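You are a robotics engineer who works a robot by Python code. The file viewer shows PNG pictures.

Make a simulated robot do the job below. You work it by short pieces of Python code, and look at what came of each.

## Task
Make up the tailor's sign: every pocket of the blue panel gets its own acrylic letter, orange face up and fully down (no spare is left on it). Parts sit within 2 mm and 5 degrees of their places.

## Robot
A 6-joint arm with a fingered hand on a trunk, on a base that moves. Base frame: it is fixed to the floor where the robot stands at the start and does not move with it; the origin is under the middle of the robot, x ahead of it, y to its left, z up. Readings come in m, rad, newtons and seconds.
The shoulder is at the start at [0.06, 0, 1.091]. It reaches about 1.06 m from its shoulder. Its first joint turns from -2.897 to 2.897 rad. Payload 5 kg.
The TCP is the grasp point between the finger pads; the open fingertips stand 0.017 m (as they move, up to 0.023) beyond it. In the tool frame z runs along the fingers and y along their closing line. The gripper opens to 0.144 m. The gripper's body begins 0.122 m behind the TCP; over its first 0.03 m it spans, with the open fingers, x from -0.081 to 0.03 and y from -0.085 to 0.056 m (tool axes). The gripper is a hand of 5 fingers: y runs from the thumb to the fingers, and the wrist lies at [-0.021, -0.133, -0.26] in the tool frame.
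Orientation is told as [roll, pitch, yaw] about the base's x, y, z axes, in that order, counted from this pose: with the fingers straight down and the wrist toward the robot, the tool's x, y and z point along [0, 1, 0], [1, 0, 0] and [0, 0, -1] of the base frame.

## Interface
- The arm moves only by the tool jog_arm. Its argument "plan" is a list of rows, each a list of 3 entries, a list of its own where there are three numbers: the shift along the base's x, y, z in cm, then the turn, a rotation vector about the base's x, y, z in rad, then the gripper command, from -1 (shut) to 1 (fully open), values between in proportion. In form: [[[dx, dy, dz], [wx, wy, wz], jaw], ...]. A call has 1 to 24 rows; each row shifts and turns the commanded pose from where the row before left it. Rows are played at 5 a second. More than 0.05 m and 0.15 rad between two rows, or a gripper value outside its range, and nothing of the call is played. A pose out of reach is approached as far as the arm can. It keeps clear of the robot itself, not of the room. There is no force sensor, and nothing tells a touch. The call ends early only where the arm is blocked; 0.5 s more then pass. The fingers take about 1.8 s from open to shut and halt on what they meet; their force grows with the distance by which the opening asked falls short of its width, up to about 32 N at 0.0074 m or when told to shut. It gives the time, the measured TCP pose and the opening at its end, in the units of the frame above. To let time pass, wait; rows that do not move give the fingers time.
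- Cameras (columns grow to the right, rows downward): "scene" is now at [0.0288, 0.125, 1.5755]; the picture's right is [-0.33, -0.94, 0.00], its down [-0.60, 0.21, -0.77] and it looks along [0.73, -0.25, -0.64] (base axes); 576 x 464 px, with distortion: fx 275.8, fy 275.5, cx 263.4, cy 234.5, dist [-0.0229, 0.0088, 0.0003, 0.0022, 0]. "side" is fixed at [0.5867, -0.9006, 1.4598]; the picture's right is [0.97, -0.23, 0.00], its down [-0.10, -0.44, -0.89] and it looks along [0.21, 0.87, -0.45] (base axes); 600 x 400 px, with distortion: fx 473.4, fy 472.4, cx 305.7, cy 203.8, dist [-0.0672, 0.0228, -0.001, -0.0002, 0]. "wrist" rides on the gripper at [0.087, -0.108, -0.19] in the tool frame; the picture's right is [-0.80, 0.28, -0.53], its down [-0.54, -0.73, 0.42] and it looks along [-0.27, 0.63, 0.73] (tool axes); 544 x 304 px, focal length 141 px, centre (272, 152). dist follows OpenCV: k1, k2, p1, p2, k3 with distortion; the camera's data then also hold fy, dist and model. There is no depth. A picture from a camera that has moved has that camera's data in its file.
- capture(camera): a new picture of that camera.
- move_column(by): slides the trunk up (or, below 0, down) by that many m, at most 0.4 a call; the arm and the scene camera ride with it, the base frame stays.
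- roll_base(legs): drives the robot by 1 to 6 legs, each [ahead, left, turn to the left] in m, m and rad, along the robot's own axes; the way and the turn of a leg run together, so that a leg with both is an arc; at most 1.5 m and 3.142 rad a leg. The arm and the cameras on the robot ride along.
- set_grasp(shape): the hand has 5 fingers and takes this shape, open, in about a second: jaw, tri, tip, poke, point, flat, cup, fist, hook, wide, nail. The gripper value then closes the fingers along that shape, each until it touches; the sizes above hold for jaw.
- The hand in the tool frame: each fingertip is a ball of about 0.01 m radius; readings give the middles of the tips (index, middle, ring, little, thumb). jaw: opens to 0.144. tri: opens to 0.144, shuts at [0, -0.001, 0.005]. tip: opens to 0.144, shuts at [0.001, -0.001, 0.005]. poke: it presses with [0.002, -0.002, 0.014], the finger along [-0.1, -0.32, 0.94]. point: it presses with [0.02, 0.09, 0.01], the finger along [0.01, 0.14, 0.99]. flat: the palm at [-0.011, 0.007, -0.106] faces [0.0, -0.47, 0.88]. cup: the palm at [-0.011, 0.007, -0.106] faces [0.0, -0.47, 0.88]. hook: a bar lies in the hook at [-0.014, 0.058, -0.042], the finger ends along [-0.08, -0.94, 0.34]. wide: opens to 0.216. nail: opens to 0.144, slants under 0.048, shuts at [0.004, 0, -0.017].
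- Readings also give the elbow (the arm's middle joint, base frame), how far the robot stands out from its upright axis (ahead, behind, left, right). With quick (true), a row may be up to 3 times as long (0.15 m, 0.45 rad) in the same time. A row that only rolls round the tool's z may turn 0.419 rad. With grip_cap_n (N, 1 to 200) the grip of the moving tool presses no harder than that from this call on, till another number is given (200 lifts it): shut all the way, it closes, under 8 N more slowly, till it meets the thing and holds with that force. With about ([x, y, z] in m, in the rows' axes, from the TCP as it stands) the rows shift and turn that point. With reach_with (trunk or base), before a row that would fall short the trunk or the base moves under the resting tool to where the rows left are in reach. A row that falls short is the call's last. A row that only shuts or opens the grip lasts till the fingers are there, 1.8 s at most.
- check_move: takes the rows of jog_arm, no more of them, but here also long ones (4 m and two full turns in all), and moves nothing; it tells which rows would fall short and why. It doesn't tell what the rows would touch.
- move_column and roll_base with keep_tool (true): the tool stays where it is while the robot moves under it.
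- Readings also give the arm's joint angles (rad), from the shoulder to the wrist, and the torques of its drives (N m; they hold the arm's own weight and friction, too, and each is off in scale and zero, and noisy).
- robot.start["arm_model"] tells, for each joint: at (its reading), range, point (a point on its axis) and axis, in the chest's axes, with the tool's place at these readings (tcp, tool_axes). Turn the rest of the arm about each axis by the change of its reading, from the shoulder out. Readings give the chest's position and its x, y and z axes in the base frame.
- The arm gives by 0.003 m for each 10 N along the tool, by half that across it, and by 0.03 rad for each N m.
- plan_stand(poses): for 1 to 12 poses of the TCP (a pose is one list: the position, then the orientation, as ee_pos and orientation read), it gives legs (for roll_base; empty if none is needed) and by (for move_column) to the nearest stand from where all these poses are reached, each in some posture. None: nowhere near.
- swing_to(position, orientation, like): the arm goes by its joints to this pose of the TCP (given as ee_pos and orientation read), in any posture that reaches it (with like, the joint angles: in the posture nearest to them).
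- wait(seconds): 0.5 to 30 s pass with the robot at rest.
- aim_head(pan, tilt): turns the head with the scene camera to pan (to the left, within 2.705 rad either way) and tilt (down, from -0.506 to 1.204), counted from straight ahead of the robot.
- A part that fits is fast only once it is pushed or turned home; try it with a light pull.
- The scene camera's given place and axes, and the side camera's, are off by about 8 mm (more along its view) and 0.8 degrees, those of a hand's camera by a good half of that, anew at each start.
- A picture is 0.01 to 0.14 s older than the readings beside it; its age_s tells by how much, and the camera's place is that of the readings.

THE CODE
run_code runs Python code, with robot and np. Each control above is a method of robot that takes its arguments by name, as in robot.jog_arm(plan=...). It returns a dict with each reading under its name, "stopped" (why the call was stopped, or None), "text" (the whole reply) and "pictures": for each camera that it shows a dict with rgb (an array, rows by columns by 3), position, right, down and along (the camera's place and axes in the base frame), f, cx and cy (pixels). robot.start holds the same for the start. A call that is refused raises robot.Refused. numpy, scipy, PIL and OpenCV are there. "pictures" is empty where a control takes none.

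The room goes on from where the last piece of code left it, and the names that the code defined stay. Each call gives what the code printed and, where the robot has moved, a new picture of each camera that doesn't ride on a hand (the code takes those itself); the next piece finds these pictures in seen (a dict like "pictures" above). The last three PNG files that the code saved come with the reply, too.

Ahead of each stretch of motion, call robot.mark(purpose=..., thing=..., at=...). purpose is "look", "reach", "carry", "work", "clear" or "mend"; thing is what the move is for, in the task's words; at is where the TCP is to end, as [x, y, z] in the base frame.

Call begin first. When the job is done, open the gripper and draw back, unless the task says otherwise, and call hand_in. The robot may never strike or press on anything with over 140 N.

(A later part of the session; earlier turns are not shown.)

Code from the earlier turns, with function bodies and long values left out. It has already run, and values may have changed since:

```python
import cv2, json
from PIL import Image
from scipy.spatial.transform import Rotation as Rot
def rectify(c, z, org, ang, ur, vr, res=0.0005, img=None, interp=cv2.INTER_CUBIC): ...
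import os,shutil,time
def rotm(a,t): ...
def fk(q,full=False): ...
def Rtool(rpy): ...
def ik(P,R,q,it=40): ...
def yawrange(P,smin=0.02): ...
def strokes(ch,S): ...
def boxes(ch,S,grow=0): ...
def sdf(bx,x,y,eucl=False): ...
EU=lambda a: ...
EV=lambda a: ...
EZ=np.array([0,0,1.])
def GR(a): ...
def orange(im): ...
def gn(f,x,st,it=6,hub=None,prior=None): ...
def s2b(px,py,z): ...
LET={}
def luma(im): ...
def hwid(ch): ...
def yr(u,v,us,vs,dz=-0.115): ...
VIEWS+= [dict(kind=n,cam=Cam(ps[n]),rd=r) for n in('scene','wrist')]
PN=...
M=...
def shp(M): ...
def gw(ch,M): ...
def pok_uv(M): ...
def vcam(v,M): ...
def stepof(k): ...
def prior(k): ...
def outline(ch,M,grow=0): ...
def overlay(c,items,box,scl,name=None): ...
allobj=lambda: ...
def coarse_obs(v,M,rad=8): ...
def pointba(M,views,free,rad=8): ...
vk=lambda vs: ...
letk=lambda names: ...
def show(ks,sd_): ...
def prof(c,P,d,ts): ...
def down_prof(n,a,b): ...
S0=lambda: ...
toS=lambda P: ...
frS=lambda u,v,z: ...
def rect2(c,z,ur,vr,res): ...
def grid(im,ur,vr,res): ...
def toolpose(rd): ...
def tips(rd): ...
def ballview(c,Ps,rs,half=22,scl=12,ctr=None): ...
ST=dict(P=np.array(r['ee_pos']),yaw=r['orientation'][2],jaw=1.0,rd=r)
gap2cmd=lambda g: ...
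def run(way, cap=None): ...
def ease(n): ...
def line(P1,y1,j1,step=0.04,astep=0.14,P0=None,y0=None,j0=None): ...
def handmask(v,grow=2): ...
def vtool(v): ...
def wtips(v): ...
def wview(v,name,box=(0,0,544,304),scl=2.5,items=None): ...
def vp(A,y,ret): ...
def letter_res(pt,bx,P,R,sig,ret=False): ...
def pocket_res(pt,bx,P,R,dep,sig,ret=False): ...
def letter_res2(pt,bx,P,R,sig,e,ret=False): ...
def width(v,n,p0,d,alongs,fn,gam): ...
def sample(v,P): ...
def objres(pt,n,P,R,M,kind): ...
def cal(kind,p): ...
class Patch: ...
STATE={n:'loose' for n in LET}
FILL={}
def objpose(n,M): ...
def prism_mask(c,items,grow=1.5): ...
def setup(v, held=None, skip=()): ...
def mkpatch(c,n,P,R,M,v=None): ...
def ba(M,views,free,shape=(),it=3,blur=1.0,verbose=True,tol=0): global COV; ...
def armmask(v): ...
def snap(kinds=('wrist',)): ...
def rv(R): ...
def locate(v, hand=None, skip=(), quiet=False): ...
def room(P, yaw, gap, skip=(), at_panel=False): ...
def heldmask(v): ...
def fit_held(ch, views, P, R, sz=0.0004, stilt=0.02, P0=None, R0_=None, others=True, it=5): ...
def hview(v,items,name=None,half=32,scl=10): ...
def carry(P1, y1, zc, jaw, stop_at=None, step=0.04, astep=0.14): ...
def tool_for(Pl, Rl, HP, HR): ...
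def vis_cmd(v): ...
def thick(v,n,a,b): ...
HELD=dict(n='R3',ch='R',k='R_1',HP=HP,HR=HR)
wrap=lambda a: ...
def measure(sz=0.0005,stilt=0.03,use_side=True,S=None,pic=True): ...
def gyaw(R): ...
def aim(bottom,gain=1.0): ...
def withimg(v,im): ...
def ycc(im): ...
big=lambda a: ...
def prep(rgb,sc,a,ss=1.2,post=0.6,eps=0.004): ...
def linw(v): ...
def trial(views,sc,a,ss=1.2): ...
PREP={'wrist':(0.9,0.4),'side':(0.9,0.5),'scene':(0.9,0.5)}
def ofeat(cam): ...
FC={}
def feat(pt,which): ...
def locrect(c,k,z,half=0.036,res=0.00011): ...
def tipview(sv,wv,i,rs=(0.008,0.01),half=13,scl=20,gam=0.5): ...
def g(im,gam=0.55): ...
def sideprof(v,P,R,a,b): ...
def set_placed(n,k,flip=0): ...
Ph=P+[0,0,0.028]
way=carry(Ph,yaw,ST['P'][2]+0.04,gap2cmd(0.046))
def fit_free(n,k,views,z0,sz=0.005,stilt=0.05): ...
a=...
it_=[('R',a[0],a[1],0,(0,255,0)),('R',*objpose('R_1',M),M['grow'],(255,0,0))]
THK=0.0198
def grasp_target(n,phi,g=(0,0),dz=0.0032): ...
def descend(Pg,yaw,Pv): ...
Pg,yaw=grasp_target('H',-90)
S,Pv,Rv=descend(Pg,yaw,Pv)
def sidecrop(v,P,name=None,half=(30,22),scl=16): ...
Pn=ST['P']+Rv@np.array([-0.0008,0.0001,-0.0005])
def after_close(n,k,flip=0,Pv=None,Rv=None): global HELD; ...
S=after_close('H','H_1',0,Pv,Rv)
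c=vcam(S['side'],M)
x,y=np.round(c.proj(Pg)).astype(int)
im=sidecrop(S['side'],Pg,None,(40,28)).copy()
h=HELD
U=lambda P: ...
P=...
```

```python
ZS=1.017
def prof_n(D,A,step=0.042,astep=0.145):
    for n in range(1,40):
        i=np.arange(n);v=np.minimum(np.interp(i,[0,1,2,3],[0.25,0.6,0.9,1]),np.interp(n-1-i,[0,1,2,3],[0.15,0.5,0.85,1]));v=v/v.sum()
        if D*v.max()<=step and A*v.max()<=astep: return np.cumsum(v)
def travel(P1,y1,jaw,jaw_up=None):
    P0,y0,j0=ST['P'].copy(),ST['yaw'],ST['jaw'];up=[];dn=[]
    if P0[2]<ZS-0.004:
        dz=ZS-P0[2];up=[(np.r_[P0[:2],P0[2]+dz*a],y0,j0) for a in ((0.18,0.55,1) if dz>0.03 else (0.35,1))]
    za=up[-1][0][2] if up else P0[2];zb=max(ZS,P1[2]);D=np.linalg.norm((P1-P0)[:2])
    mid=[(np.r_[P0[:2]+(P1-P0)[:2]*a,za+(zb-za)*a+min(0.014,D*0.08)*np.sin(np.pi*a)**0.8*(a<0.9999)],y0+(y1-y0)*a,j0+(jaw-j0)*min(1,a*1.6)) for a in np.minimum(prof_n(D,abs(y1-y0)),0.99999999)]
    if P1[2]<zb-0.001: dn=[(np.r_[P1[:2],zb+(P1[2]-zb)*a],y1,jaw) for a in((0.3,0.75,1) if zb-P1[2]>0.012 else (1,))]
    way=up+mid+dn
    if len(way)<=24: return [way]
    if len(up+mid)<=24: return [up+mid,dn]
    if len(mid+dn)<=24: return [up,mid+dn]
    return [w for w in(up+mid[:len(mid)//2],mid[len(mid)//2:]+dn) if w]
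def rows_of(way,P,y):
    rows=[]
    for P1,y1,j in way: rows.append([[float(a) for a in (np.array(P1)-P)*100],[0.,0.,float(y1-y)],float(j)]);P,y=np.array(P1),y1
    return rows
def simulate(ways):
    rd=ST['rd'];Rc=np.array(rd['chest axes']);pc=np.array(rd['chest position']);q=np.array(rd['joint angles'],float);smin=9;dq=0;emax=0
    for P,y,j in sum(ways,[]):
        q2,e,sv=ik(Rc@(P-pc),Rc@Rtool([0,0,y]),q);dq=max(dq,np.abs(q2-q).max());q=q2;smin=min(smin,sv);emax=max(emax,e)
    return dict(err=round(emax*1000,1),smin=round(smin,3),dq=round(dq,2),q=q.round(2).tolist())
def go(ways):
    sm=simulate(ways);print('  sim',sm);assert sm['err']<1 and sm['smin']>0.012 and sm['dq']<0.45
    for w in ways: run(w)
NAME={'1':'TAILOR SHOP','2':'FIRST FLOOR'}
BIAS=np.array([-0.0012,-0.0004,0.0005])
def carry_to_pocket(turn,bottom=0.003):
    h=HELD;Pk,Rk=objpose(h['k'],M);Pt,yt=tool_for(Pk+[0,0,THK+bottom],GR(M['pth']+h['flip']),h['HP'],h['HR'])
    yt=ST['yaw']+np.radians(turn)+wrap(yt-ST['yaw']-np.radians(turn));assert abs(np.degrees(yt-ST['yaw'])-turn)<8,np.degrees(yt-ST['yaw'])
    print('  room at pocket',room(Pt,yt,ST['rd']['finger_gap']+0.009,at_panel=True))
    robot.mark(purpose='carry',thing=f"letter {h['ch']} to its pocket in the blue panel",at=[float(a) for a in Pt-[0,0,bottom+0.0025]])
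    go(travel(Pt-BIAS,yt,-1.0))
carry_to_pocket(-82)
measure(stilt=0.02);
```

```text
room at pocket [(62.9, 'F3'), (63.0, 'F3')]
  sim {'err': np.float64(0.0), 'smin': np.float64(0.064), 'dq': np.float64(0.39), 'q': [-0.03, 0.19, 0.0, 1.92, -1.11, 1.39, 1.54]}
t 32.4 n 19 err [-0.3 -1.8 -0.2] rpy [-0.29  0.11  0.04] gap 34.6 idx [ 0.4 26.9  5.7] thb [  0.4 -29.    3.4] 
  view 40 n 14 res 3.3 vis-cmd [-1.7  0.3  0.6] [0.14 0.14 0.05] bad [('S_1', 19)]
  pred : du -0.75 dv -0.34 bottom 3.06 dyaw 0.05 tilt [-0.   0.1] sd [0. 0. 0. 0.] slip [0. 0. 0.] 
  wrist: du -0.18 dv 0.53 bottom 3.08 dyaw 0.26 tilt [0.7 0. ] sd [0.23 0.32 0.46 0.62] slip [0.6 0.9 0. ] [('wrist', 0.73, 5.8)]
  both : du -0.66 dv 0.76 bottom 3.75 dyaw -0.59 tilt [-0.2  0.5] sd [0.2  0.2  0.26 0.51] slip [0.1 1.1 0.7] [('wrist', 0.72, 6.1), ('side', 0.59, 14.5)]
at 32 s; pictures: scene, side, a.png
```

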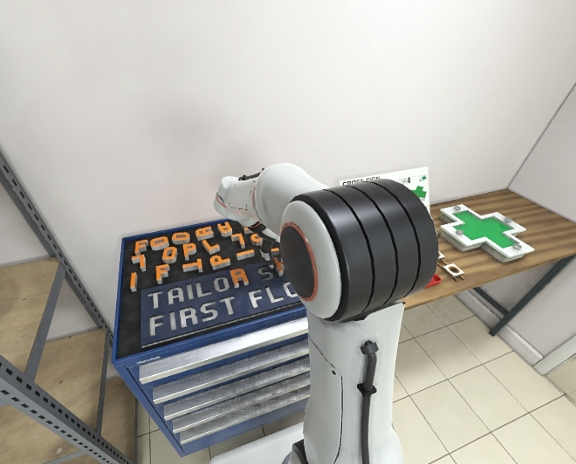

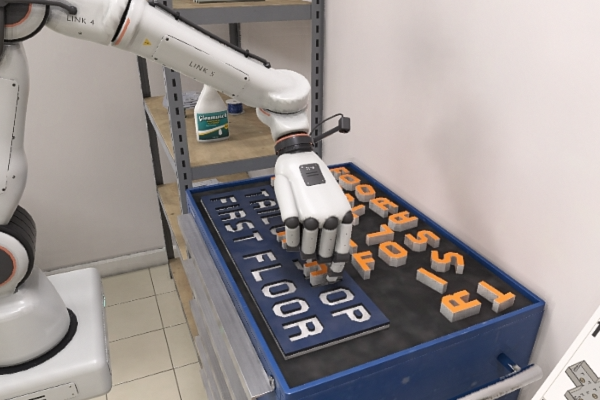

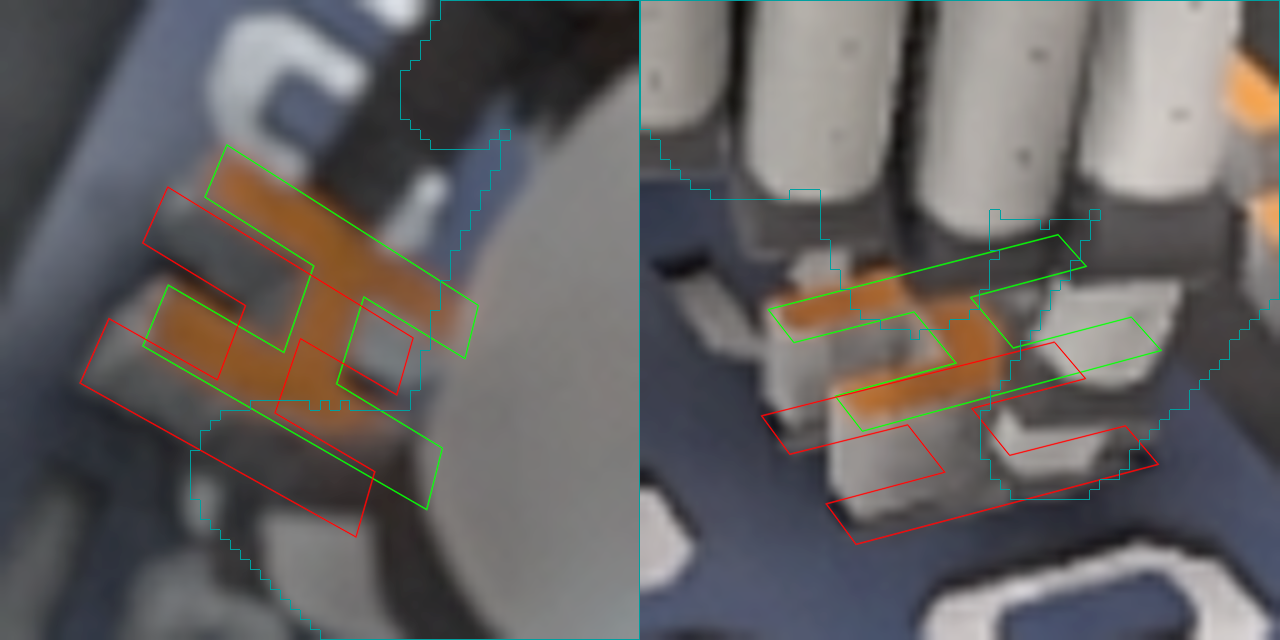

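```python
def hand_segs(rd):
    f=np.array(rd['fingertips']);i0=f[0]+[0,0,0.004];t0=f[4]+[0,0,0.004]
    sl=np.interp(f[0][1],[0.012,0.028,0.042,0.076],[0.017,0.015,0.012,-0.009]);st=np.interp(-f[4][1],[0.012,0.028,0.045,0.083],[0.016,0.013,0.009,0])
    idip=np.array([0.004,f[0][1]+sl,-0.011]);ipip=np.array([0.012,min(f[0][1]+sl+0.010,0.06),-0.036]);tip_=np.array([0,f[4][1]-st,-0.018])
    near=[(i0,idip,0.008,0.010),(t0,tip_,0.010,0.012)]
    segs=[(idip,ipip,0.010,0.011),(ipip,(0.02,0.045,-0.085),0.011,0.012),(tip_,(0.0,-0.058,-0.055),0.012,0.015),((0,-0.058,-0.055),(0,-0.04,-0.10),0.015,0.022)]
    for i,x,zp_ in((1,-0.010,-0.037),(2,-0.033,-0.043),(3,-0.056,-0.053)):
        segs+=[(f[i],(x,0.012,zp_-0.008),0.009,0.010),((x,0.012,zp_-0.008),(x,0.037,zp_),0.010,0.012),((x,0.037,zp_),(x+0.004,0.04,zp_-0.05),0.012,0.012)]
    segs+=[((x,0.04,-0.095),(-0.02,-0.06,-0.16),0.016,0.036) for x in(0.018,-0.01,-0.035,-0.056)]+[((-0.02,-0.06,-0.16),(-0.021,-0.133,-0.26),0.045,0.06),((0.03,-0.09,-0.2),(0.087,-0.108,-0.22),0.015,0.025)]
    return near,segs
def armmask(v,ref=None,pad=1.3):
    c=vcam(v,M);h,w=c.rgb.shape[:2];m=np.zeros((h*2,w*2),np.uint8)
    P,R=v['tool'] if 'tool' in v else (v['cmd'][0]+BIAS,Rtool([0,0,v['cmd'][1]])) if 'cmd' in v else toolpose(v['rd'])
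    near,segs=hand_segs(v['rd']);W_=lambda s_:[(P+R@np.array(a),P+R@np.array(b),r0,r1) for a,b,r0,r1 in s_]
    near,segs=W_(near),W_(segs)
    for s_ in near:
        if ref is None or (s_[0]-ref)[:2]@(c.pos-ref)[:2]/np.linalg.norm((c.pos-ref)[:2])>-0.012: segs.append(s_)
    _,_,jp,_=fk(np.array(v['rd']['joint angles']),True);jp=jp@np.array(v['rd']['chest axes'])+v['rd']['chest position']
    segs+=[(jp[1],jp[2],0.10,0.10),(jp[2],jp[3],0.10,0.07),(jp[3],jp[4],0.065,0.055),(jp[4],jp[5],0.055,0.055)]
    for a,b,r0,r1 in segs:
        for t in np.linspace(0,1,16):
            q=a+(b-a)*t;z=((q-c.pos)@c.R)[2]
            if z<0.08: continue
            uv=c.proj(q)
            if np.abs(uv).max()<2000: cv2.circle(m,tuple(int(x*4) for x in(uv+.5)*2-.5),int(8*((r0+(r1-r0)*t)*c.fx/z+pad)),1,-1,8,2)
    return m[::2,::2]>0
tl=[]
for i in(20,22,28,39,41,6):
    v=VIEWS[i];v['tool']=vtool(VIEWS[i-1]);P=v['tool'][0];x,y=np.round(vcam(v,M).proj(P)).astype(int);im=sidecrop(v,P,None,(32,30),8).copy()
    m=cv2.resize(armmask(v,None,0)[y-30:y+30,x-32:x+32].astype(np.uint8),None,fx=8,fy=8,interpolation=cv2.INTER_NEAREST);cv2.drawContours(im,cv2.findContours(m,cv2.RETR_LIST,cv2.CHAIN_APPROX_NONE)[0],-1,(0,255,255),1);tl.append(im)
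Image.fromarray(np.vstack([np.hstack(tl[:3]),np.hstack(tl[3:])])).save('b.png')
```

```text
at 32 s; pictures: b.png
```

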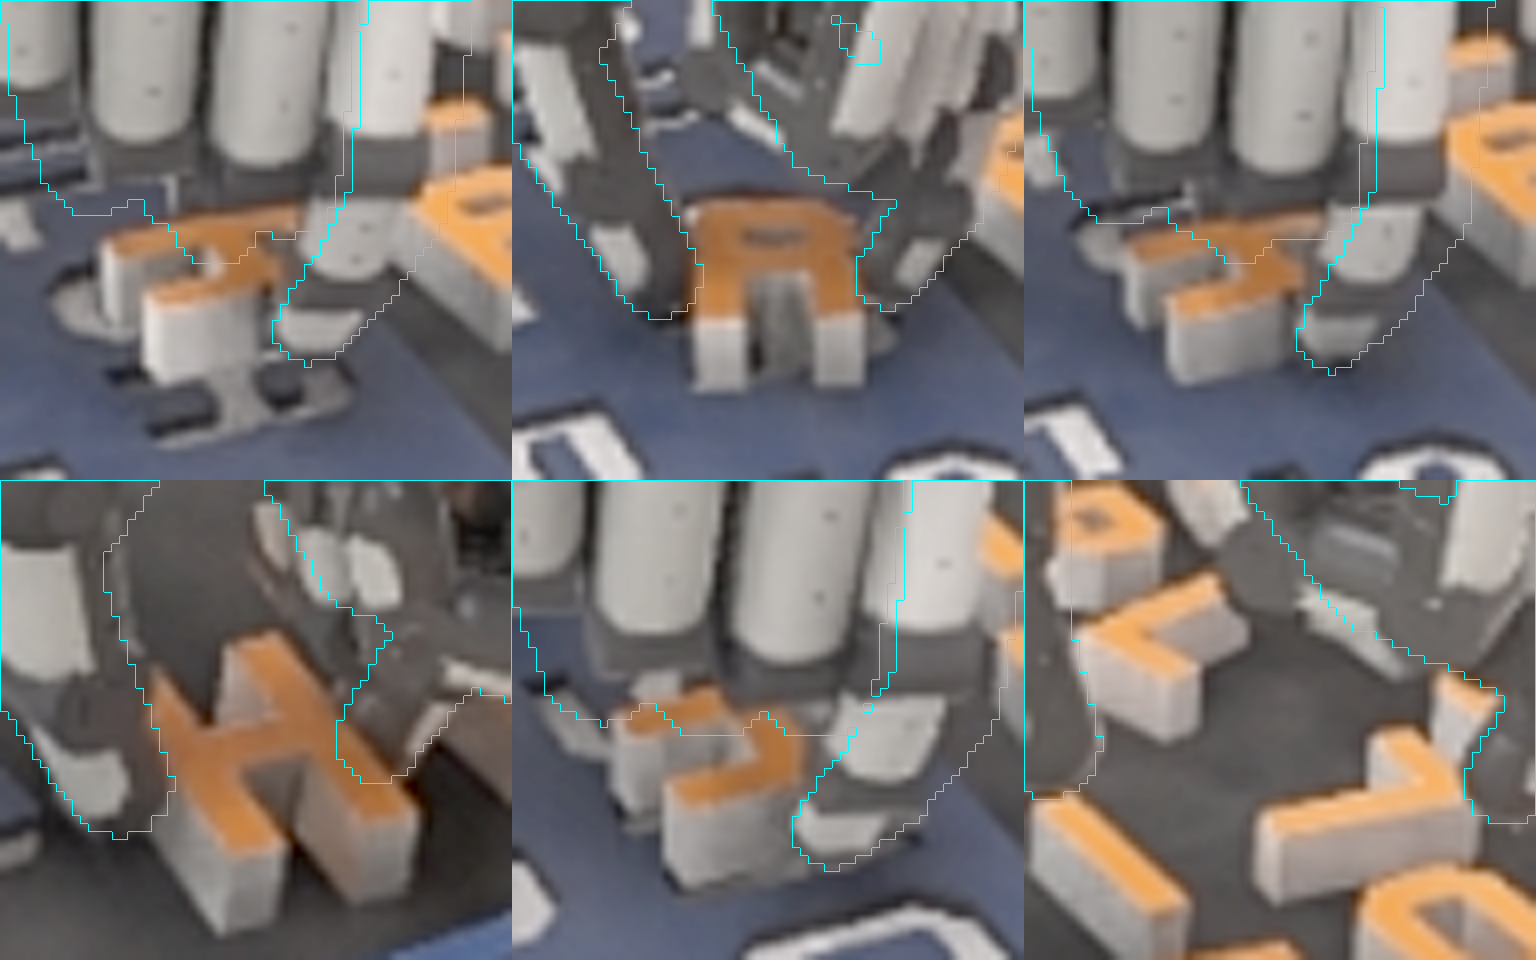

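```python
def hand_segs(rd):
    f=np.array(rd['fingertips']);i0=f[0]+[0,0,0.004];t0=f[4]+[0,0,0.004]
    sl=np.interp(f[0][1],[0.012,0.028,0.042,0.076],[0.015,0.013,0.010,-0.009]);st=np.interp(-f[4][1],[0.012,0.028,0.045,0.083],[0.016,0.013,0.009,0])
    idip=np.array([0.001,f[0][1]+sl,-0.009]);ipip=np.array([0.007,min(f[0][1]+sl+0.008,0.06),-0.034]);tip_=np.array([0,f[4][1]-st,-0.018])
    near=[(i0,idip,0.008,0.010),(t0,tip_,0.010,0.012)]
    segs=[(idip,ipip,0.010,0.011),(ipip,(0.014,0.045,-0.085),0.011,0.012),(tip_,(0.0,-0.058,-0.055),0.012,0.015),((0,-0.058,-0.055),(0,-0.04,-0.10),0.015,0.022)]
    for i,x,zp_ in((1,-0.011,-0.043),(2,-0.033,-0.050),(3,-0.056,-0.060)):
        segs+=[(f[i]+[0,0,0.003],(x,0.008,zp_-0.003),0.009,0.010),((x,0.008,zp_-0.003),(x,0.037,zp_),0.010,0.012),((x,0.037,zp_),(x+0.004,0.04,zp_-0.045),0.012,0.012)]
    segs+=[((x,0.04,-0.095),(-0.02,-0.06,-0.16),0.016,0.036) for x in(0.014,-0.01,-0.035,-0.056)]+[((-0.02,-0.06,-0.16),(-0.021,-0.133,-0.26),0.045,0.06),((0.03,-0.09,-0.2),(0.087,-0.108,-0.22),0.015,0.025)]
    return near,segs
def fit_held(ch,views,P,R,sz=0.0004,stilt=0.02,P0=None,R0_=None,others=True,it=5):
    P0=P.copy() if P0 is None else P0;R0_=R.copy() if R0_ is None else R0_
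    for k in range(it+1):
        Hh=np.zeros((6,6));g=np.zeros(6);info=[]
        for v in views:
            c=vcam(v,M);kind=v['kind']
            if k==0:
                m=heldmask(v) if kind=='wrist' else armmask(v,P)
                if others: m=m|prism_mask(c,[(n[0],*objpose(n+('q' if STATE[n]=='placed' else ''),M),0) for n in LET if STATE[n]!='held'],2)
                v['hm']=m
            pt=Patch(c,P,R,hw=gw(ch,M)/2+0.005,hh=0.033,mask=v['hm'],minfrac=0.2,ss=3)
            if not pt.ok: continue
            bx=boxes(ch,shp(M),M[kind+'.bl']);sig=M[kind+'.sc']*(1.8 if k==0 else 1)
            r0=letter_res(pt,bx,P,R,sig);con=pt.f.std()
            J=np.array([(letter_res(pt,bx,P+e*2e-4,R,sig)-r0)/2e-4 for e in np.eye(3)]+[(letter_res(pt,bx,P,Rot.from_rotvec(e*0.008).as_matrix()@R,sig)-r0)/0.008 for e in np.eye(3)]).T
            s0=r0.std()+0.03*con;w=1/(1+(r0/(2.5*s0))**2)/(s0*4)**2
            Hh+=J.T@(J*w[:,None]);g+=J.T@(r0*w);info.append((kind,round(float(pt.frac),2),round(float(r0.std()/con*50),1)))
            v['dbg']=(pt,r0)
        e=np.r_[P-P0,Rot.from_matrix(R@R0_.T).as_rotvec()];pw=1/np.array([0.004,0.004,sz,stilt,stilt,0.08])**2
        C=np.linalg.inv(Hh+np.diag(pw));dx=-C@(g+pw*e);P=P+dx[:3];R=Rot.from_rotvec(dx[3:]).as_matrix()@R
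    sd=np.sqrt(np.diag(C));return P,R,np.r_[sd[:3]*1000,np.degrees(sd[3:])].round(2),info
def measure(sz=0.0007,stilt=0.03,use_side=True,S=None,pic=True,extra=()):
    h=HELD;S=S or snap(('wrist','side')+tuple(extra));Pv,Rv=locate(S['wrist'],hand=(h['ch'],h['HP'],h['HR']))
    for k in S: S[k]['tool']=(Pv,Rv)
    P_,R_=Pv+Rv@h['HP'],Rv@h['HR'];Pk,Rk=objpose(h['k'],M);kth=M['pth']+h.get('flip',0)
    def rep(tag,Pl,Rl,sd,info):
        d=(Pl-Pk)@Rk*1000;tl=np.degrees(np.cross(EZ,Rl[:,2]))@Rk;b=(Pl-Rl[:,2]*THK-Pk)@Rk*1000
        print(f"  {tag}: du {b[0]:.2f} dv {b[1]:.2f} bottom {b[2]:.2f} dyaw {np.degrees(wrap(gyaw(Rl)-kth)):.2f} tilt {tl[:2].round(1)} sd {sd[[0,1,2,3,4,5]]} slip {((Pl-P_)@Rk*1000).round(1)}",info)
    rep('pred ',P_,R_,np.zeros(6),'')
    a=fit_held(h['ch'],[S['wrist']],P_,R_,sz,stilt);rep('wrist',*a)
    if use_side:
        b=fit_held(h['ch'],list(S.values()),a[0],a[1],sz,stilt,P_,R_)
        if len(b[3])>1: rep('both ',*b)
        if len(b[3])>1 and max(x[2] for x in b[3][1:])<12: a=b
    h.update(Pl=a[0],Rl=a[1],Pv=Pv,Rv=Rv,S=S)
    if pic:
        it_=[(h['ch'],a[0],a[1],0,(0,255,0)),(h['ch'],Pk,GR(kth),M['grow'],(255,0,0))]
        Image.fromarray(np.hstack([hview(S[k],it_,None,28,10) for k in S])).save('a.png')
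    return a[0],a[1]
measure(S=HELD['S'],sz=0.002,stilt=0.06);
```

```text
view 40 n 14 res 3.2 vis-cmd [-1.7  0.3  0.6] [0.14 0.14 0.05] bad [('S_1', 19)]
  pred : du -0.79 dv -0.34 bottom 3.07 dyaw 0.05 tilt [-0.   0.1] sd [0. 0. 0. 0. 0. 0.] slip [0. 0. 0.] 
  wrist: du -0.20 dv 1.37 bottom 3.31 dyaw 0.92 tilt [ 2.  -0.3] sd [0.37 0.66 1.02 1.14 1.35 0.76] slip [0.4 1.  0.2] [('wrist', 0.73, 5.6)]
  both : du -0.95 dv 0.61 bottom 3.80 dyaw -0.64 tilt [-0.4  0.9] sd [0.2  0.25 0.34 1.03 1.05 0.59] slip [0.1 1.1 0.7] [('wrist', 0.72, 6.1), ('side', 0.48, 12.9)]
at 32 s; pictures: a.png
```

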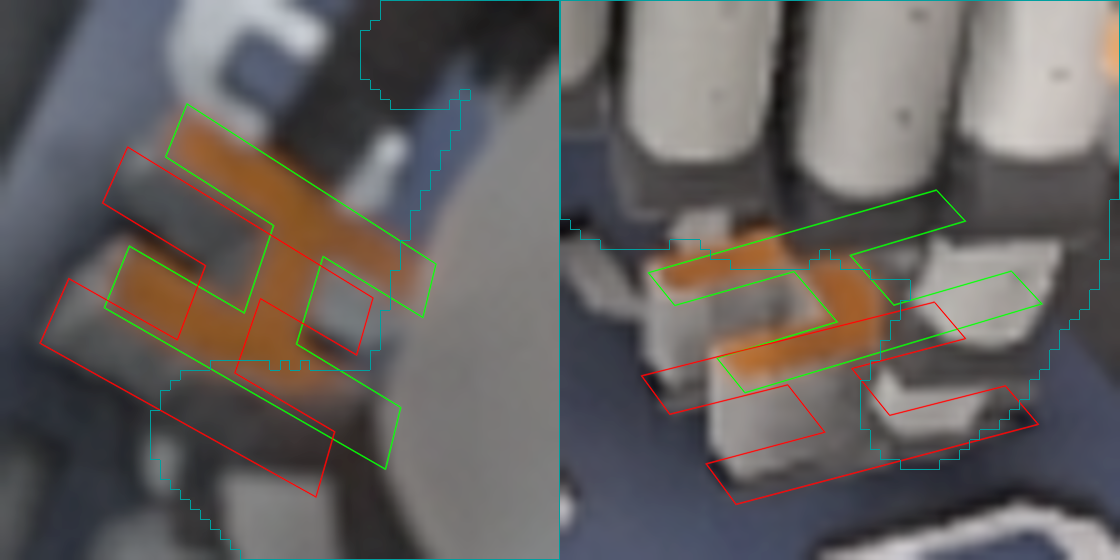

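```python
h=HELD;S=h['S'];P_,R_=h['Pv']+h['Rv']@h['HP'],h['Rv']@h['HR']
b=fit_held('H',[S['wrist'],S['side']],P_,R_,0.002,0.06)
it_=[('H',b[0],b[1],0,(0,255,0)),('H',b[0]-b[1][:,2]*THK,b[1],0,(255,255,0))]
def dbg(v):
    pt,r0=v['dbg'];x0,y0,x1,y1=pt.box;f=ofeat(v['cam'])[y0:y1,x0:x1];R_im=np.zeros(pt.m.shape);R_im[pt.m]=r0;s_=np.percentile(pt.f,95)
    im=np.hstack([np.clip(f/s_*200+30,0,255)*np.where(pt.m,1,0.6),np.clip(128+R_im/s_*400,0,255)]).astype(np.uint8)
    return cv2.resize(im,(1120,int(1120*im.shape[0]/im.shape[1])),interpolation=cv2.INTER_NEAREST)
Image.fromarray(np.hstack([hview(S[k],it_,None,28,10) for k in S])).save('a.png');Image.fromarray(np.vstack([dbg(S['wrist']),dbg(S['side'])])).save('b.png')
```

```text
at 32 s; pictures: a.png, b.png
```

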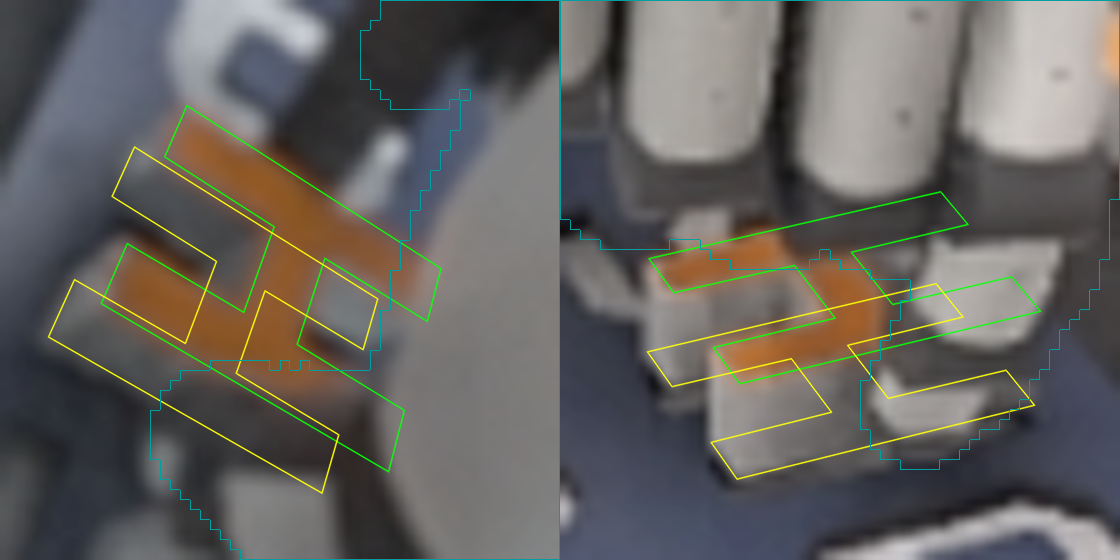

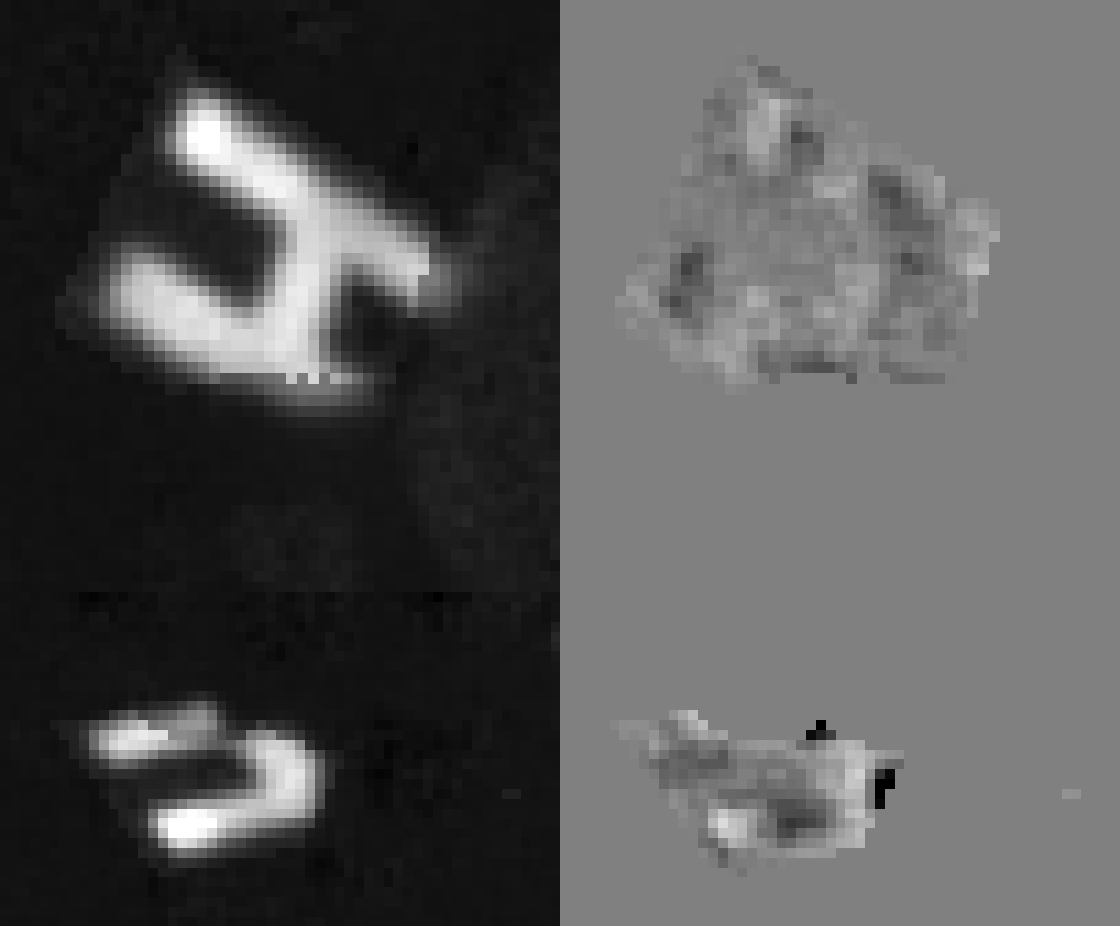

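```python
def test(fit,cases=(('R3',15),('H',36),('R3',14),('H',33))):
    for n,i in cases:
        P,R=objpose(n,M);old=dict(STATE);STATE[n]='held'
        if n=='R3': STATE['H']='loose'
        v=VIEWS[i];Pv,Rv=vtool(v);a=fit(n[0],[v],P,R,0.0001,0.002);o=[f"{n} wrist {(Rv.T@(a[0]-P)*1000)[:2].round(2)} {rv(a[1]@R.T)[2]:.2f} sd {a[2][[0,1,5]]} {a[3]}"]
        sv=VIEWS[i+1]
        if sv['kind']=='side':
            sv['tool']=(Pv,Rv);a=fit(n[0],[v,sv],P,R,0.002,0.03);o.append(f"   both {(Rv.T@(a[0]-P)*1000).round(2)} {rv(a[1]@R.T).round(2)} {a[3]}")
        STATE.update(old);print('\n'.join(o))
test(fit_held)
```

```text
R3 wrist [-0.15  0.24] -0.34 sd [0.2  0.25 0.92] [('wrist', 0.67, 7.6)]
   both [ 0.14  0.01 -0.33] [ 0.95 -1.07  0.17] [('wrist', 0.68, 7.4), ('side', 0.57, 17.5)]
H wrist [-0.81 -0.46] -0.16 sd [0.26 0.31 0.74] [('wrist', 0.75, 11.3)]
   both [-0.67 -0.53 -0.67] [-1.41  0.47 -0.08] [('wrist', 0.75, 11.7), ('side', 1.0, 10.2)]
R3 wrist [ 0.41 -0.01] -0.34 sd [0.2  0.19 0.64] [('wrist', 0.78, 6.7)]
H wrist [-0.6  -0.29] 0.05 sd [0.2  0.3  0.57] [('wrist', 0.86, 10.2)]
   both [-0.44 -0.45 -0.51] [-1.21  0.59 -0.05] [('wrist', 0.86, 10.5), ('side', 0.94, 7.1)]
at 32 s; pictures: none, as the robot has not moved
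```

```python
def exact_outline(ch,grow=0):
    e=4e-5;xs=np.arange(-0.023,0.023,e,dtype=np.float32);ys=np.arange(-0.031,0.031,e,dtype=np.float32);X,Y=np.meshgrid(xs,ys);bx=boxes(ch,shp(M),grow+e/2)
    m=(sdf(bx,X,Y)<0).astype(np.uint8);m=cv2.morphologyEx(m,cv2.MORPH_CLOSE,np.ones((3,3),np.uint8));cs,_=cv2.findContours(m,cv2.RETR_LIST,cv2.CHAIN_APPROX_NONE);out=[];ed=[]
    for c in cs:
        if len(c)<50: continue
        c=cv2.approxPolyDP(c,4,True)[:,0];p=np.c_[xs[c[:,0]],ys[c[:,1]],np.zeros(len(c))].astype(float);out.append(p)
        for a,b in zip(p,np.roll(p,-1,0)):
            n=np.array([b[1]-a[1],a[0]-b[0],0]);n/=np.linalg.norm(n);q=(a+b)/2+n*4e-4
            if sdf(bx,q[0],q[1])<0: n=-n
            ed.append((a,b,n,int(np.round(np.arctan2(n[1],n[0])/(np.pi/4)))%8))
    return out,ed
XO={ch:exact_outline(ch) for ch in 'TAILORSHPF'};XP={ch:exact_outline(ch,M['grow']) for ch in 'TAILORSHPF'}
print({k:len(v[1]) for k,v in XO.items()})
KS=8
class FPatch:
    def __init__(s,v,ch,P,R,mask,bg=True,sp=7.0):
        s.v=v;s.c=c=vcam(v,M);s.ch=ch;s.ok=False;kind=v['kind']
        pts=np.vstack(XO[ch][0]);uv=c.proj(np.vstack([P+pts@R.T,P+(pts-[0,0,THK])@R.T]));h,w=c.rgb.shape[:2]
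        x0,y0=np.maximum(np.floor(uv.min(0)).astype(int)-7,0);x1,y1=np.minimum(np.ceil(uv.max(0)).astype(int)+8,[w,h])
        if x1-x0<14 or y1-y0<14 or x1-x0>150 or y1-y0>150: return
        s.box=(x0,y0,x1,y1);s.sh=(y1-y0,x1-x0)
        B=np.zeros((s.sh[0]*KS,s.sh[1]*KS),np.uint8);ctr=c.proj(P)
        for k in PN:
            Pk,Rk=objpose(k,M)
            if np.linalg.norm(Pk-P)>0.11: continue
            top=np.zeros_like(B);fl=np.zeros_like(B)
            cv2.fillPoly(top,[s.px(Pk+o@Rk.T) for o in XP[k[0]][0]],1,8,4);cv2.fillPoly(fl,[s.px(Pk+(o-[0,0,M['dep']])@Rk.T) for o in XP[k[0]][0]],1,8,4)
            B[top>0]=10;B[(top&fl)>0]=11
        s.B=B;lab=s.labels(P,R)
        sil=cv2.resize(((lab>0)&(lab<10)).astype(np.float32),s.sh[::-1],interpolation=cv2.INTER_AREA)>0.3
        top=cv2.resize((lab==1).astype(np.float32),s.sh[::-1],interpolation=cv2.INTER_AREA)>0.5
        s.m=(cv2.dilate(sil.astype(np.uint8),cv2.getStructuringElement(cv2.MORPH_ELLIPSE,(7,7)))>0)&~mask[y0:y1,x0:x1]
        s.m[:3]=0;s.m[-3:]=0;s.m[:,:3]=0;s.m[:,-3:]=0
        s.frac=(s.m&top).sum()/max(top.sum(),1)
        if s.frac<0.2: return
        s.cls=[k for k in np.unique(lab)]
        key=(id(c.rgb),'L')
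        if key not in FC: FC[key]=(luma(prep(c.rgb,PREP[kind][0],PREP[kind][1],post=0)),c.rgb)
        s.y=[FC[key][0][y0:y1,x0:x1][s.m].astype(float),ofeat(c)[y0:y1,x0:x1][s.m].astype(float)]
        lum=cv2.GaussianBlur(FC[key][0][y0:y1,x0:x1],(0,0),1.5)[s.m];s.lev=np.percentile(s.y[1][top[s.m]],70);s.wl=1/(lum+0.35*np.median(lum)+1)
        yy,xx=np.nonzero(s.m);gx=np.arange(0,s.sh[1]+sp,sp);gy=np.arange(0,s.sh[0]+sp,sp)
        s.W=(np.clip(1-np.abs(yy[:,None]-gy)/sp,0,1)[:,:,None]*np.clip(1-np.abs(xx[:,None]-gx)/sp,0,1)[:,None,:]).reshape(len(yy),-1);s.g=(len(gy),len(gx))
        s.ok=True
    def px(s,P): return np.round(((s.c.proj(P)-s.box[:2]+.5)*KS-.5)*16).astype(np.int32)
    def labels(s,P,R,thk=None):
        thk=thk or THK;L=s.B.copy();o=(s.c.pos-P)@R;dz=np.array([0,0,thk])
        ed=[e for e in XO[s.ch][1] if (o-e[0])@e[2]>0];ed.sort(key=lambda e:-np.linalg.norm(((e[0]+e[1])/2-o)[:2]))
        for a,b,n,k in ed: cv2.fillConvexPoly(L,s.px(P+np.array([a,b,b-dz,a-dz])@R.T),2+k,8,4)
        cv2.fillPoly(L,[s.px(P+p@R.T) for p in XO[s.ch][0]],1,8,4);return L
    def masks(s,P,R,sigs,thk=None):
        L=s.labels(P,R,thk);out=[[],[]]
        for k in s.cls:
            a=cv2.resize((L==k).astype(np.float32),(s.sh[1]*2,s.sh[0]*2),interpolation=cv2.INTER_AREA)
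            for o,sg in zip(out,sigs):
                b=cv2.GaussianBlur(a,(0,0),2*np.sqrt(max(sg*sg-0.083,0.02)));o.append(cv2.resize(b,s.sh[::-1],interpolation=cv2.INTER_AREA)[s.m])
        return [np.array(o,float).T for o in out]
    def normal(s,P,R,sigs,extra=False):
        Ms=s.masks(P,R,sigs);px=np.linalg.norm(P-s.c.pos)/s.c.fx;dp=0.22*px;dr=dp/0.022;dM=[]
        for j in range(6):
            e=np.eye(3)[j%3]
            if j<3: a,b,st=s.masks(P+e*dp,R,sigs),s.masks(P-e*dp,R,sigs),dp
            else: a,b,st=s.masks(P,Rot.from_rotvec(e*dr).as_matrix()@R,sigs),s.masks(P,Rot.from_rotvec(-e*dr).as_matrix()@R,sigs),dr
            dM.append([(x-y)/(2*st) for x,y in zip(a,b)])
        if extra: dM.append([(x-y)/(4*dp) for x,y in zip(s.masks(P,R,sigs,THK+2*dp),s.masks(P,R,sigs,THK-2*dp))])
        n=len(dM);Hh=np.zeros((n,n));g=np.zeros(n);rms=[];s.res=[]
        for ci in(0,1):
            Mk=Ms[ci];y=s.y[ci];w0=s.wl if ci==0 else np.full(len(y),1/s.lev);cols=[];blocks=[];idx=[]
            for fi,k in enumerate(s.cls):
                A=Mk[:,fi:fi+1]*s.W;use=np.nonzero(A.sum(0)>0.02)[0];cols.append(A[:,use]);idx.append(use);pos={u:i for i,u in enumerate(use)};Lp=np.eye(len(use))*1e-4
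                lam=(LAM[0] if ci==0 else LAM[1] if k==1 else LAM[2])
                for u in use:
                    for u2 in((u+1) if (u+1)%s.g[1] else -1,u+s.g[1]):
                        if u2 in pos: i,j=pos[u],pos[u2];Lp[i,i]+=lam;Lp[j,j]+=lam;Lp[i,j]-=lam;Lp[j,i]-=lam
                if ci==1 and k!=1: Lp+=np.eye(len(use))*LAM[3]
                blocks.append(Lp)
            from scipy.linalg import block_diag
            A=np.hstack(cols);Lp=block_diag(*blocks)*np.median(w0)**2;w=w0**2
            for rep in range(2):
                N=A.T@(A*w[:,None])+Lp;kk=np.linalg.solve(N,A.T@(w*y));r=(y-A@kk)*w0;sc_=1.48*np.median(np.abs(r))+0.008
                if rep==0: w=w0**2/(1+(r/(2.5*sc_))**2)
            o=0;F=[]
            for use in idx: F.append(s.W[:,use]@kk[o:o+len(use)]);o+=len(use)
            F=np.array(F).T;J=np.array([(d[ci]*F).sum(1) for d in dM]).T;AJ=A.T@(J*w[:,None])
            sc2=((r.std()+0.01)*3.5)**2/CW[ci]
            Hh+=(J.T@(J*w[:,None])-AJ.T@np.linalg.solve(N,AJ))/sc2;g+=-J.T@(w*(y-A@kk))/sc2;rms.append(round(float(r.std()*100),1));s.res.append(r)
        return Hh,g,rms
LAM=[0.3,0.5,1.0,0.3];CW=[1,1];SIG={'wrist':(0.85,1.06),'side':(0.55,0.92),'scene':(0.55,0.9)}
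def occl(v,P,others=True):
    c=vcam(v,M)
    if v['kind']=='wrist':
        m=heldmask(v).astype(np.uint8);Pi=wtips(v)[0];m2=handmask(v,0.7);own=prism_mask(c,[(HELDCH[0],P,HELDCH[1],0)],0)
        m=(m>0)|(m2&~own)
    else: m=armmask(v,None,1.6)
    if others: m=m|prism_mask(c,[(n[0],*objpose(n+('q' if STATE[n]=='placed' else ''),M),0.014 if STATE[n]=='placed' else THK) for n in LET if STATE[n]!='held'],1.5)
    return m
def fit_full(ch,views,P,R,sz=0.0004,stilt=0.02,P0=None,R0_=None,it=3,extra=False):
    global HELDCH
    P0=P.copy() if P0 is None else P0;R0_=R.copy() if R0_ is None else R0_;HELDCH=(ch,R);fp=[]
    for v in views:
        v['hm']=occl(v,P);f=FPatch(v,ch,P,R,v['hm'])
        if f.ok: fp.append(f);v['fp']=f
    for k in range(it):
        n=7 if extra else 6;Hh=np.zeros((n,n));g=np.zeros(n);info=[]
        for f in fp:
            a,b,rms=f.normal(P,R,SIG[f.v['kind']],extra);Hh+=a;g+=b;info.append((f.v['kind'],round(float(f.frac),2),*rms))
        e=np.r_[P-P0,Rot.from_matrix(R@R0_.T).as_rotvec(),0][:n];pw=1/np.array([0.004,0.004,sz,stilt,stilt,0.08,0.01][:n])**2
        C=np.linalg.inv(Hh+np.diag(pw));dx=-C@(g+pw*e)
        if extra: return dx,np.sqrt(np.diag(C)),info
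        P=P+dx[:3];R=Rot.from_rotvec(dx[3:6]).as_matrix()@R
    sd=np.sqrt(np.diag(C));return P,R,np.r_[sd[:3]*1000,np.degrees(sd[3:6])].round(2),info
t0=time.time()
for CW in([1,1],[1,1e-6],[1e-6,1]): print(CW);test(fit_full)
CW=[1,1];print(time.time()-t0)
```

```text
{'T': 8, 'A': 16, 'I': 4, 'L': 6, 'O': 16, 'R': 19, 'S': 20, 'H': 12, 'P': 14, 'F': 10}
[1, 1]
R3 wrist [0.03 0.37] 0.11 sd [0.1  0.14 0.4 ] [('wrist', 0.72, 5.1, 3.1)]
   both [ 0.13  0.21 -0.33] [0.41 0.01 0.06] [('wrist', 0.72, 5.0, 3.2), ('side', 0.49, 16.0, 9.3)]
H wrist [-0.1  -0.15] 0.09 sd [0.11 0.12 0.28] [('wrist', 0.79, 4.7, 3.3)]
   both [-0.09 -0.11 -0.04] [-0.16  0.14  0.09] [('wrist', 0.79, 4.8, 3.4), ('side', 0.94, 10.6, 5.8)]
R3 wrist [0.26 0.33] 0.01 sd [0.14 0.14 0.39] [('wrist', 0.78, 7.9, 3.8)]
H wrist [-0.14 -0.07] -0.03 sd [0.11 0.15 0.28] [('wrist', 0.83, 6.3, 4.1)]
   both [-0.11 -0.09 -0.08] [-0.55 -0.26 -0.15] [('wrist', 0.83, 6.2, 4.1), ('side', 0.89, 8.4, 3.7)]
[1, 1e-06]
R3 wrist [0.05 0.34] 0.13 sd [0.18 0.21 0.63] [('wrist', 0.72, 5.1, 3.4)]
   both [ 0.22  0.2  -0.27] [-0.09  0.86 -0.05] [('wrist', 0.72, 5.0, 3.7), ('side', 0.49, 15.5, 9.5)]
H wrist [-0.1  -0.13] 0.11 sd [0.16 0.21 0.38] [('wrist', 0.79, 4.7, 3.4)]
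   both [-0.05 -0.16 -0.07] [-0.3  -0.35  0.02] [('wrist', 0.79, 4.7, 3.5), ('side', 0.94, 10.5, 6.0)]
R3 wrist [0.35 0.29] 0.01 sd [0.25 0.23 0.67] [('wrist', 0.78, 7.9, 3.7)]
H wrist [-0.12 -0.01] -0.05 sd [0.15 0.24 0.39] [('wrist', 0.83, 6.2, 4.0)]
   both [-0.08 -0.12 -0.03] [-0.21 -0.97 -0.1 ] [('wrist', 0.83, 6.1, 4.1), ('side', 0.89, 8.4, 4.1)]
[1e-06, 1]
R3 wrist [-0.01  0.4 ] 0.23 sd [0.12 0.18 0.55] [('wrist', 0.72, 5.1, 3.2)]
   both [ 0.32  0.02 -0.56] [ 0.76 -0.94  0.55] [('wrist', 0.72, 5.1, 3.1), ('side', 0.49, 16.4, 9.2)]
H wrist [-0.12 -0.17] 0.03 sd [0.14 0.15 0.38] [('wrist', 0.79, 4.7, 3.3)]
   both [-0.12 -0.11 -0.03] [-0.17  0.49  0.13] [('wrist', 0.79, 4.9, 3.4), ('side', 0.94, 10.8, 5.8)]
R3 wrist [0.17 0.36] 0.25 sd [0.16 0.16 0.49] [('wrist', 0.78, 7.9, 3.8)]
H wrist [-0.21 -0.14] -0.18 sd [0.15 0.19 0.39] [('wrist', 0.83, 6.3, 4.1)]
   both [-0.15 -0.13 -0.07] [-0.53  0.33 -0.18] [('wrist', 0.83, 6.4, 4.2), ('side', 0.89, 8.8, 3.7)]
5.563859224319458
at 32 s; pictures: none, as the robot has not moved
```

```python
def measure(sz=0.0007,stilt=0.03,S=None,pic=True,extra=(),quiet=False):
    h=HELD;S=S or snap(('wrist','side')+tuple(extra));Pv,Rv=locate(S['wrist'],hand=(h['ch'],h['HP'],h['HR']))
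    for k in S: S[k]['tool']=(Pv,Rv)
    P_,R_=Pv+Rv@h['HP'],Rv@h['HR'];Pk,Rk=objpose(h['k'],M);kth=M['pth']+h.get('flip',0)
    def rep(tag,Pl,Rl,sd,info):
        tl=np.degrees(np.cross(EZ,Rl[:,2]))@Rk;b=(Pl-Rl[:,2]*THK-Pk)@Rk*1000;dy=np.degrees(wrap(gyaw(Rl)-kth))
        print(f"  {tag}: du {b[0]:.2f} dv {b[1]:.2f} bottom {b[2]:.2f} dyaw {dy:.2f} tilt {tl[:2].round(1)} sd {sd} slip {((Pl-P_)@Rk*1000).round(1)}",info);return np.r_[b,dy]
    if not quiet: rep('pred ',P_,R_,'','')
    a=fit_held(h['ch'],[S['wrist']],P_,R_,sz,stilt,it=3)
    a=fit_full(h['ch'],[S['wrist']],a[0],a[1],sz,stilt,P_,R_);e=rep('wrist',*a)
    b=fit_full(h['ch'],list(S.values()),a[0],a[1],sz,stilt,P_,R_)
    if len(b[3])>1: a=b;e=rep('both ',*b)
    h.update(Pl=a[0],Rl=a[1],Pv=Pv,Rv=Rv,S=S,e=e)
    if pic:
        it_=[(h['ch'],a[0],a[1],0,(0,255,0)),(h['ch'],a[0]-a[1][:,2]*THK,a[1],0,(255,255,0)),(h['ch'],Pk,GR(kth),M['grow'],(255,0,0))]
        Image.fromarray(np.hstack([hview(S[k],it_,None,28,10) for k in S])).save('a.png')
    return e
measure(S=HELD['S']);h=HELD
print('thk',fit_full('H',[h['S']['wrist']],h['Pl'],h['Rl'],0.0002,0.005,extra=True)[0][6],fit_full('H',[h['S']['side']],h['Pl'],h['Rl'],0.0002,0.005,extra=True)[0][6])
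old=dict(STATE);STATE.update(R3='held',H='loose');Pk,Rk=objpose('R_1',M);HPr=np.array([-0.0058,0.0003,0.0005])
for i in(19,21,23,25,27,29):
    Pv,Rv=vtool(VIEWS[i]);VIEWS[i+1]['tool']=(Pv,Rv);vs=[VIEWS[i],VIEWS[i+1]];R_=Rv@Rtool([0,0,-np.pi/2]).T@GR(0)
    a=fit_held('R',vs[:1],Pv+Rv@HPr,R_,0.0005,0.02);a=fit_full('R',vs,a[0],a[1],0.001,0.03,Pv+Rv@HPr,R_,it=4)
    x=fit_full('R',vs,a[0],a[1],0.001,0.03,Pv+Rv@HPr,R_,extra=True)
    print(i,'top',((a[0]-Pk)@Rk*1000).round(2),'yaw %.2f'%np.degrees(gyaw(a[1])-M['pth']),'tilt',(np.degrees(np.cross(EZ,a[1][:,2]))@Rk)[:2].round(1),'in hand',(Rv.T@(a[0]-Pv)*1000).round(2),'thk %.2f±%.2f'%((THK+x[0][6])*1000,x[1][6]*1000),a[3])
STATE.update(old)
```

```text
view 40 n 14 res 3.2 vis-cmd [-1.7  0.3  0.6] [0.14 0.14 0.05] bad [('S_1', 19)]
  pred : du -0.79 dv -0.34 bottom 3.07 dyaw 0.05 tilt [-0.   0.1] sd  slip [0. 0. 0.] 
  wrist: du -0.30 dv 0.78 bottom 3.01 dyaw 0.08 tilt [0.6 0.6] sd [0.25 0.38 0.57 0.65 0.92 0.58] slip [ 0.6  0.9 -0.1] [('wrist', 0.73, 9.8, 3.4)]
  both : du -0.81 dv 0.71 bottom 3.78 dyaw -0.59 tilt [-0.3  0.5] sd [0.12 0.14 0.19 0.49 0.52 0.32] slip [0.1 1.1 0.7] [('wrist', 0.73, 9.7, 3.4), ('side', 0.41, 8.9, 7.4)]
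thk -0.0028873730722254716 -0.0003730678730836866
19 top [-0.24  0.49 37.8 ] yaw 0.85 tilt [ 0.5 -0.8] in hand [-6.09  0.03  0.98] thk 19.29±0.50 [('wrist', 0.69, 6.0, 2.9), ('side', 0.33, 13.2, 5.1)]
21 top [ 0.41 -1.63 20.68] yaw 69.28 tilt [0.7 0.2] in hand [-6.04  0.41  1.01] thk 19.19±0.60 [('wrist', 0.7, 7.5, 3.8), ('side', 0.88, 18.8, 5.3)]
23 top [-0.82  0.94 19.96] yaw -1.52 tilt [-0.3  0.9] in hand [-5.32  0.83  0.6 ] thk 18.52±0.62 [('wrist', 0.69, 3.8, 3.1), ('side', 0.35, 12.8, 3.4)]
25 top [-0.23  0.2  19.65] yaw -1.17 tilt [0.7 0.6] in hand [-5.58  0.87  0.94] thk 19.03±0.56 [('wrist', 0.69, 4.2, 3.0), ('side', 0.35, 12.5, 4.7)]
27 top [ 0.2  -0.33 19.18] yaw 0.82 tilt [0.3 0.6] in hand [-5.85  0.71  0.95] thk 18.60±0.60 [('wrist', 0.68, 3.7, 2.7), ('side', 0.36, 12.9, 7.7)]
29 top [ 0.15 -0.12 19.03] yaw 0.78 tilt [0.3 0.3] in hand [-6.08  0.7   1.11] thk 18.96±0.53 [('wrist', 0.7, 3.6, 3.0), ('side', 0.34, 12.0, 6.0)]
at 32 s; pictures: a.png
```

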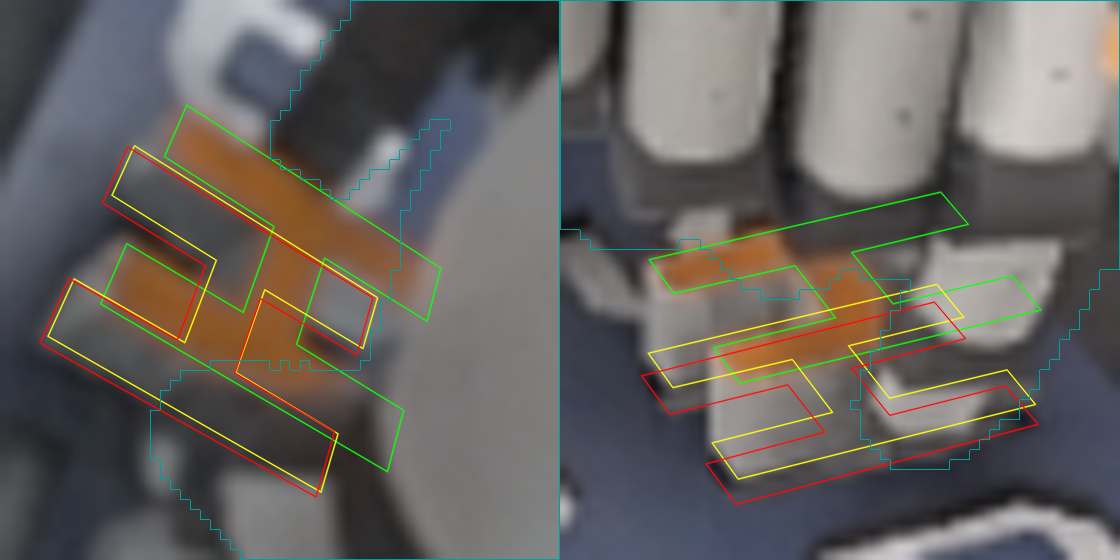

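```python
THK=0.0191
def dbg2(v,scl=9):
    f=v['fp'];x0,y0,x1,y1=f.box;o=[]
    Y=FC[(id(f.c.rgb),'L')][0][y0:y1,x0:x1];o.append(255*(np.clip(Y,0,None)/np.percentile(Y,98)).clip(0,1)**0.5*np.where(f.m,1,0.6))
    for r_ in f.res:
        a=np.zeros(f.sh);a[f.m]=r_;o.append(128+a*500)
    im=np.clip(np.hstack(o),0,255).astype(np.uint8);return cv2.resize(im,(1440,int(1440*im.shape[0]/im.shape[1])),interpolation=cv2.INTER_NEAREST)
measure(S=HELD['S'],pic=False)
Image.fromarray(np.vstack([dbg2(HELD['S']['wrist']),dbg2(HELD['S']['side'])])).save('a.png')
```

```text
view 40 n 14 res 3.2 vis-cmd [-1.7  0.3  0.6] [0.14 0.14 0.05] bad [('S_1', 19)]
  pred : du -0.79 dv -0.34 bottom 3.77 dyaw 0.05 tilt [-0.   0.1] sd  slip [0. 0. 0.] 
  wrist: du -0.38 dv 0.84 bottom 3.86 dyaw 0.12 tilt [0.7 0.5] sd [0.24 0.39 0.57 0.68 0.93 0.56] slip [0.5 1.  0.1] [('wrist', 0.73, 9.7, 3.4)]
  both : du -0.74 dv 0.66 bottom 4.36 dyaw -0.64 tilt [-0.2  0.5] sd [0.12 0.14 0.18 0.49 0.52 0.33] slip [0.2 1.1 0.6] [('wrist', 0.73, 9.6, 3.4), ('side', 0.41, 8.7, 7.7)]
at 32 s; pictures: a.png
```

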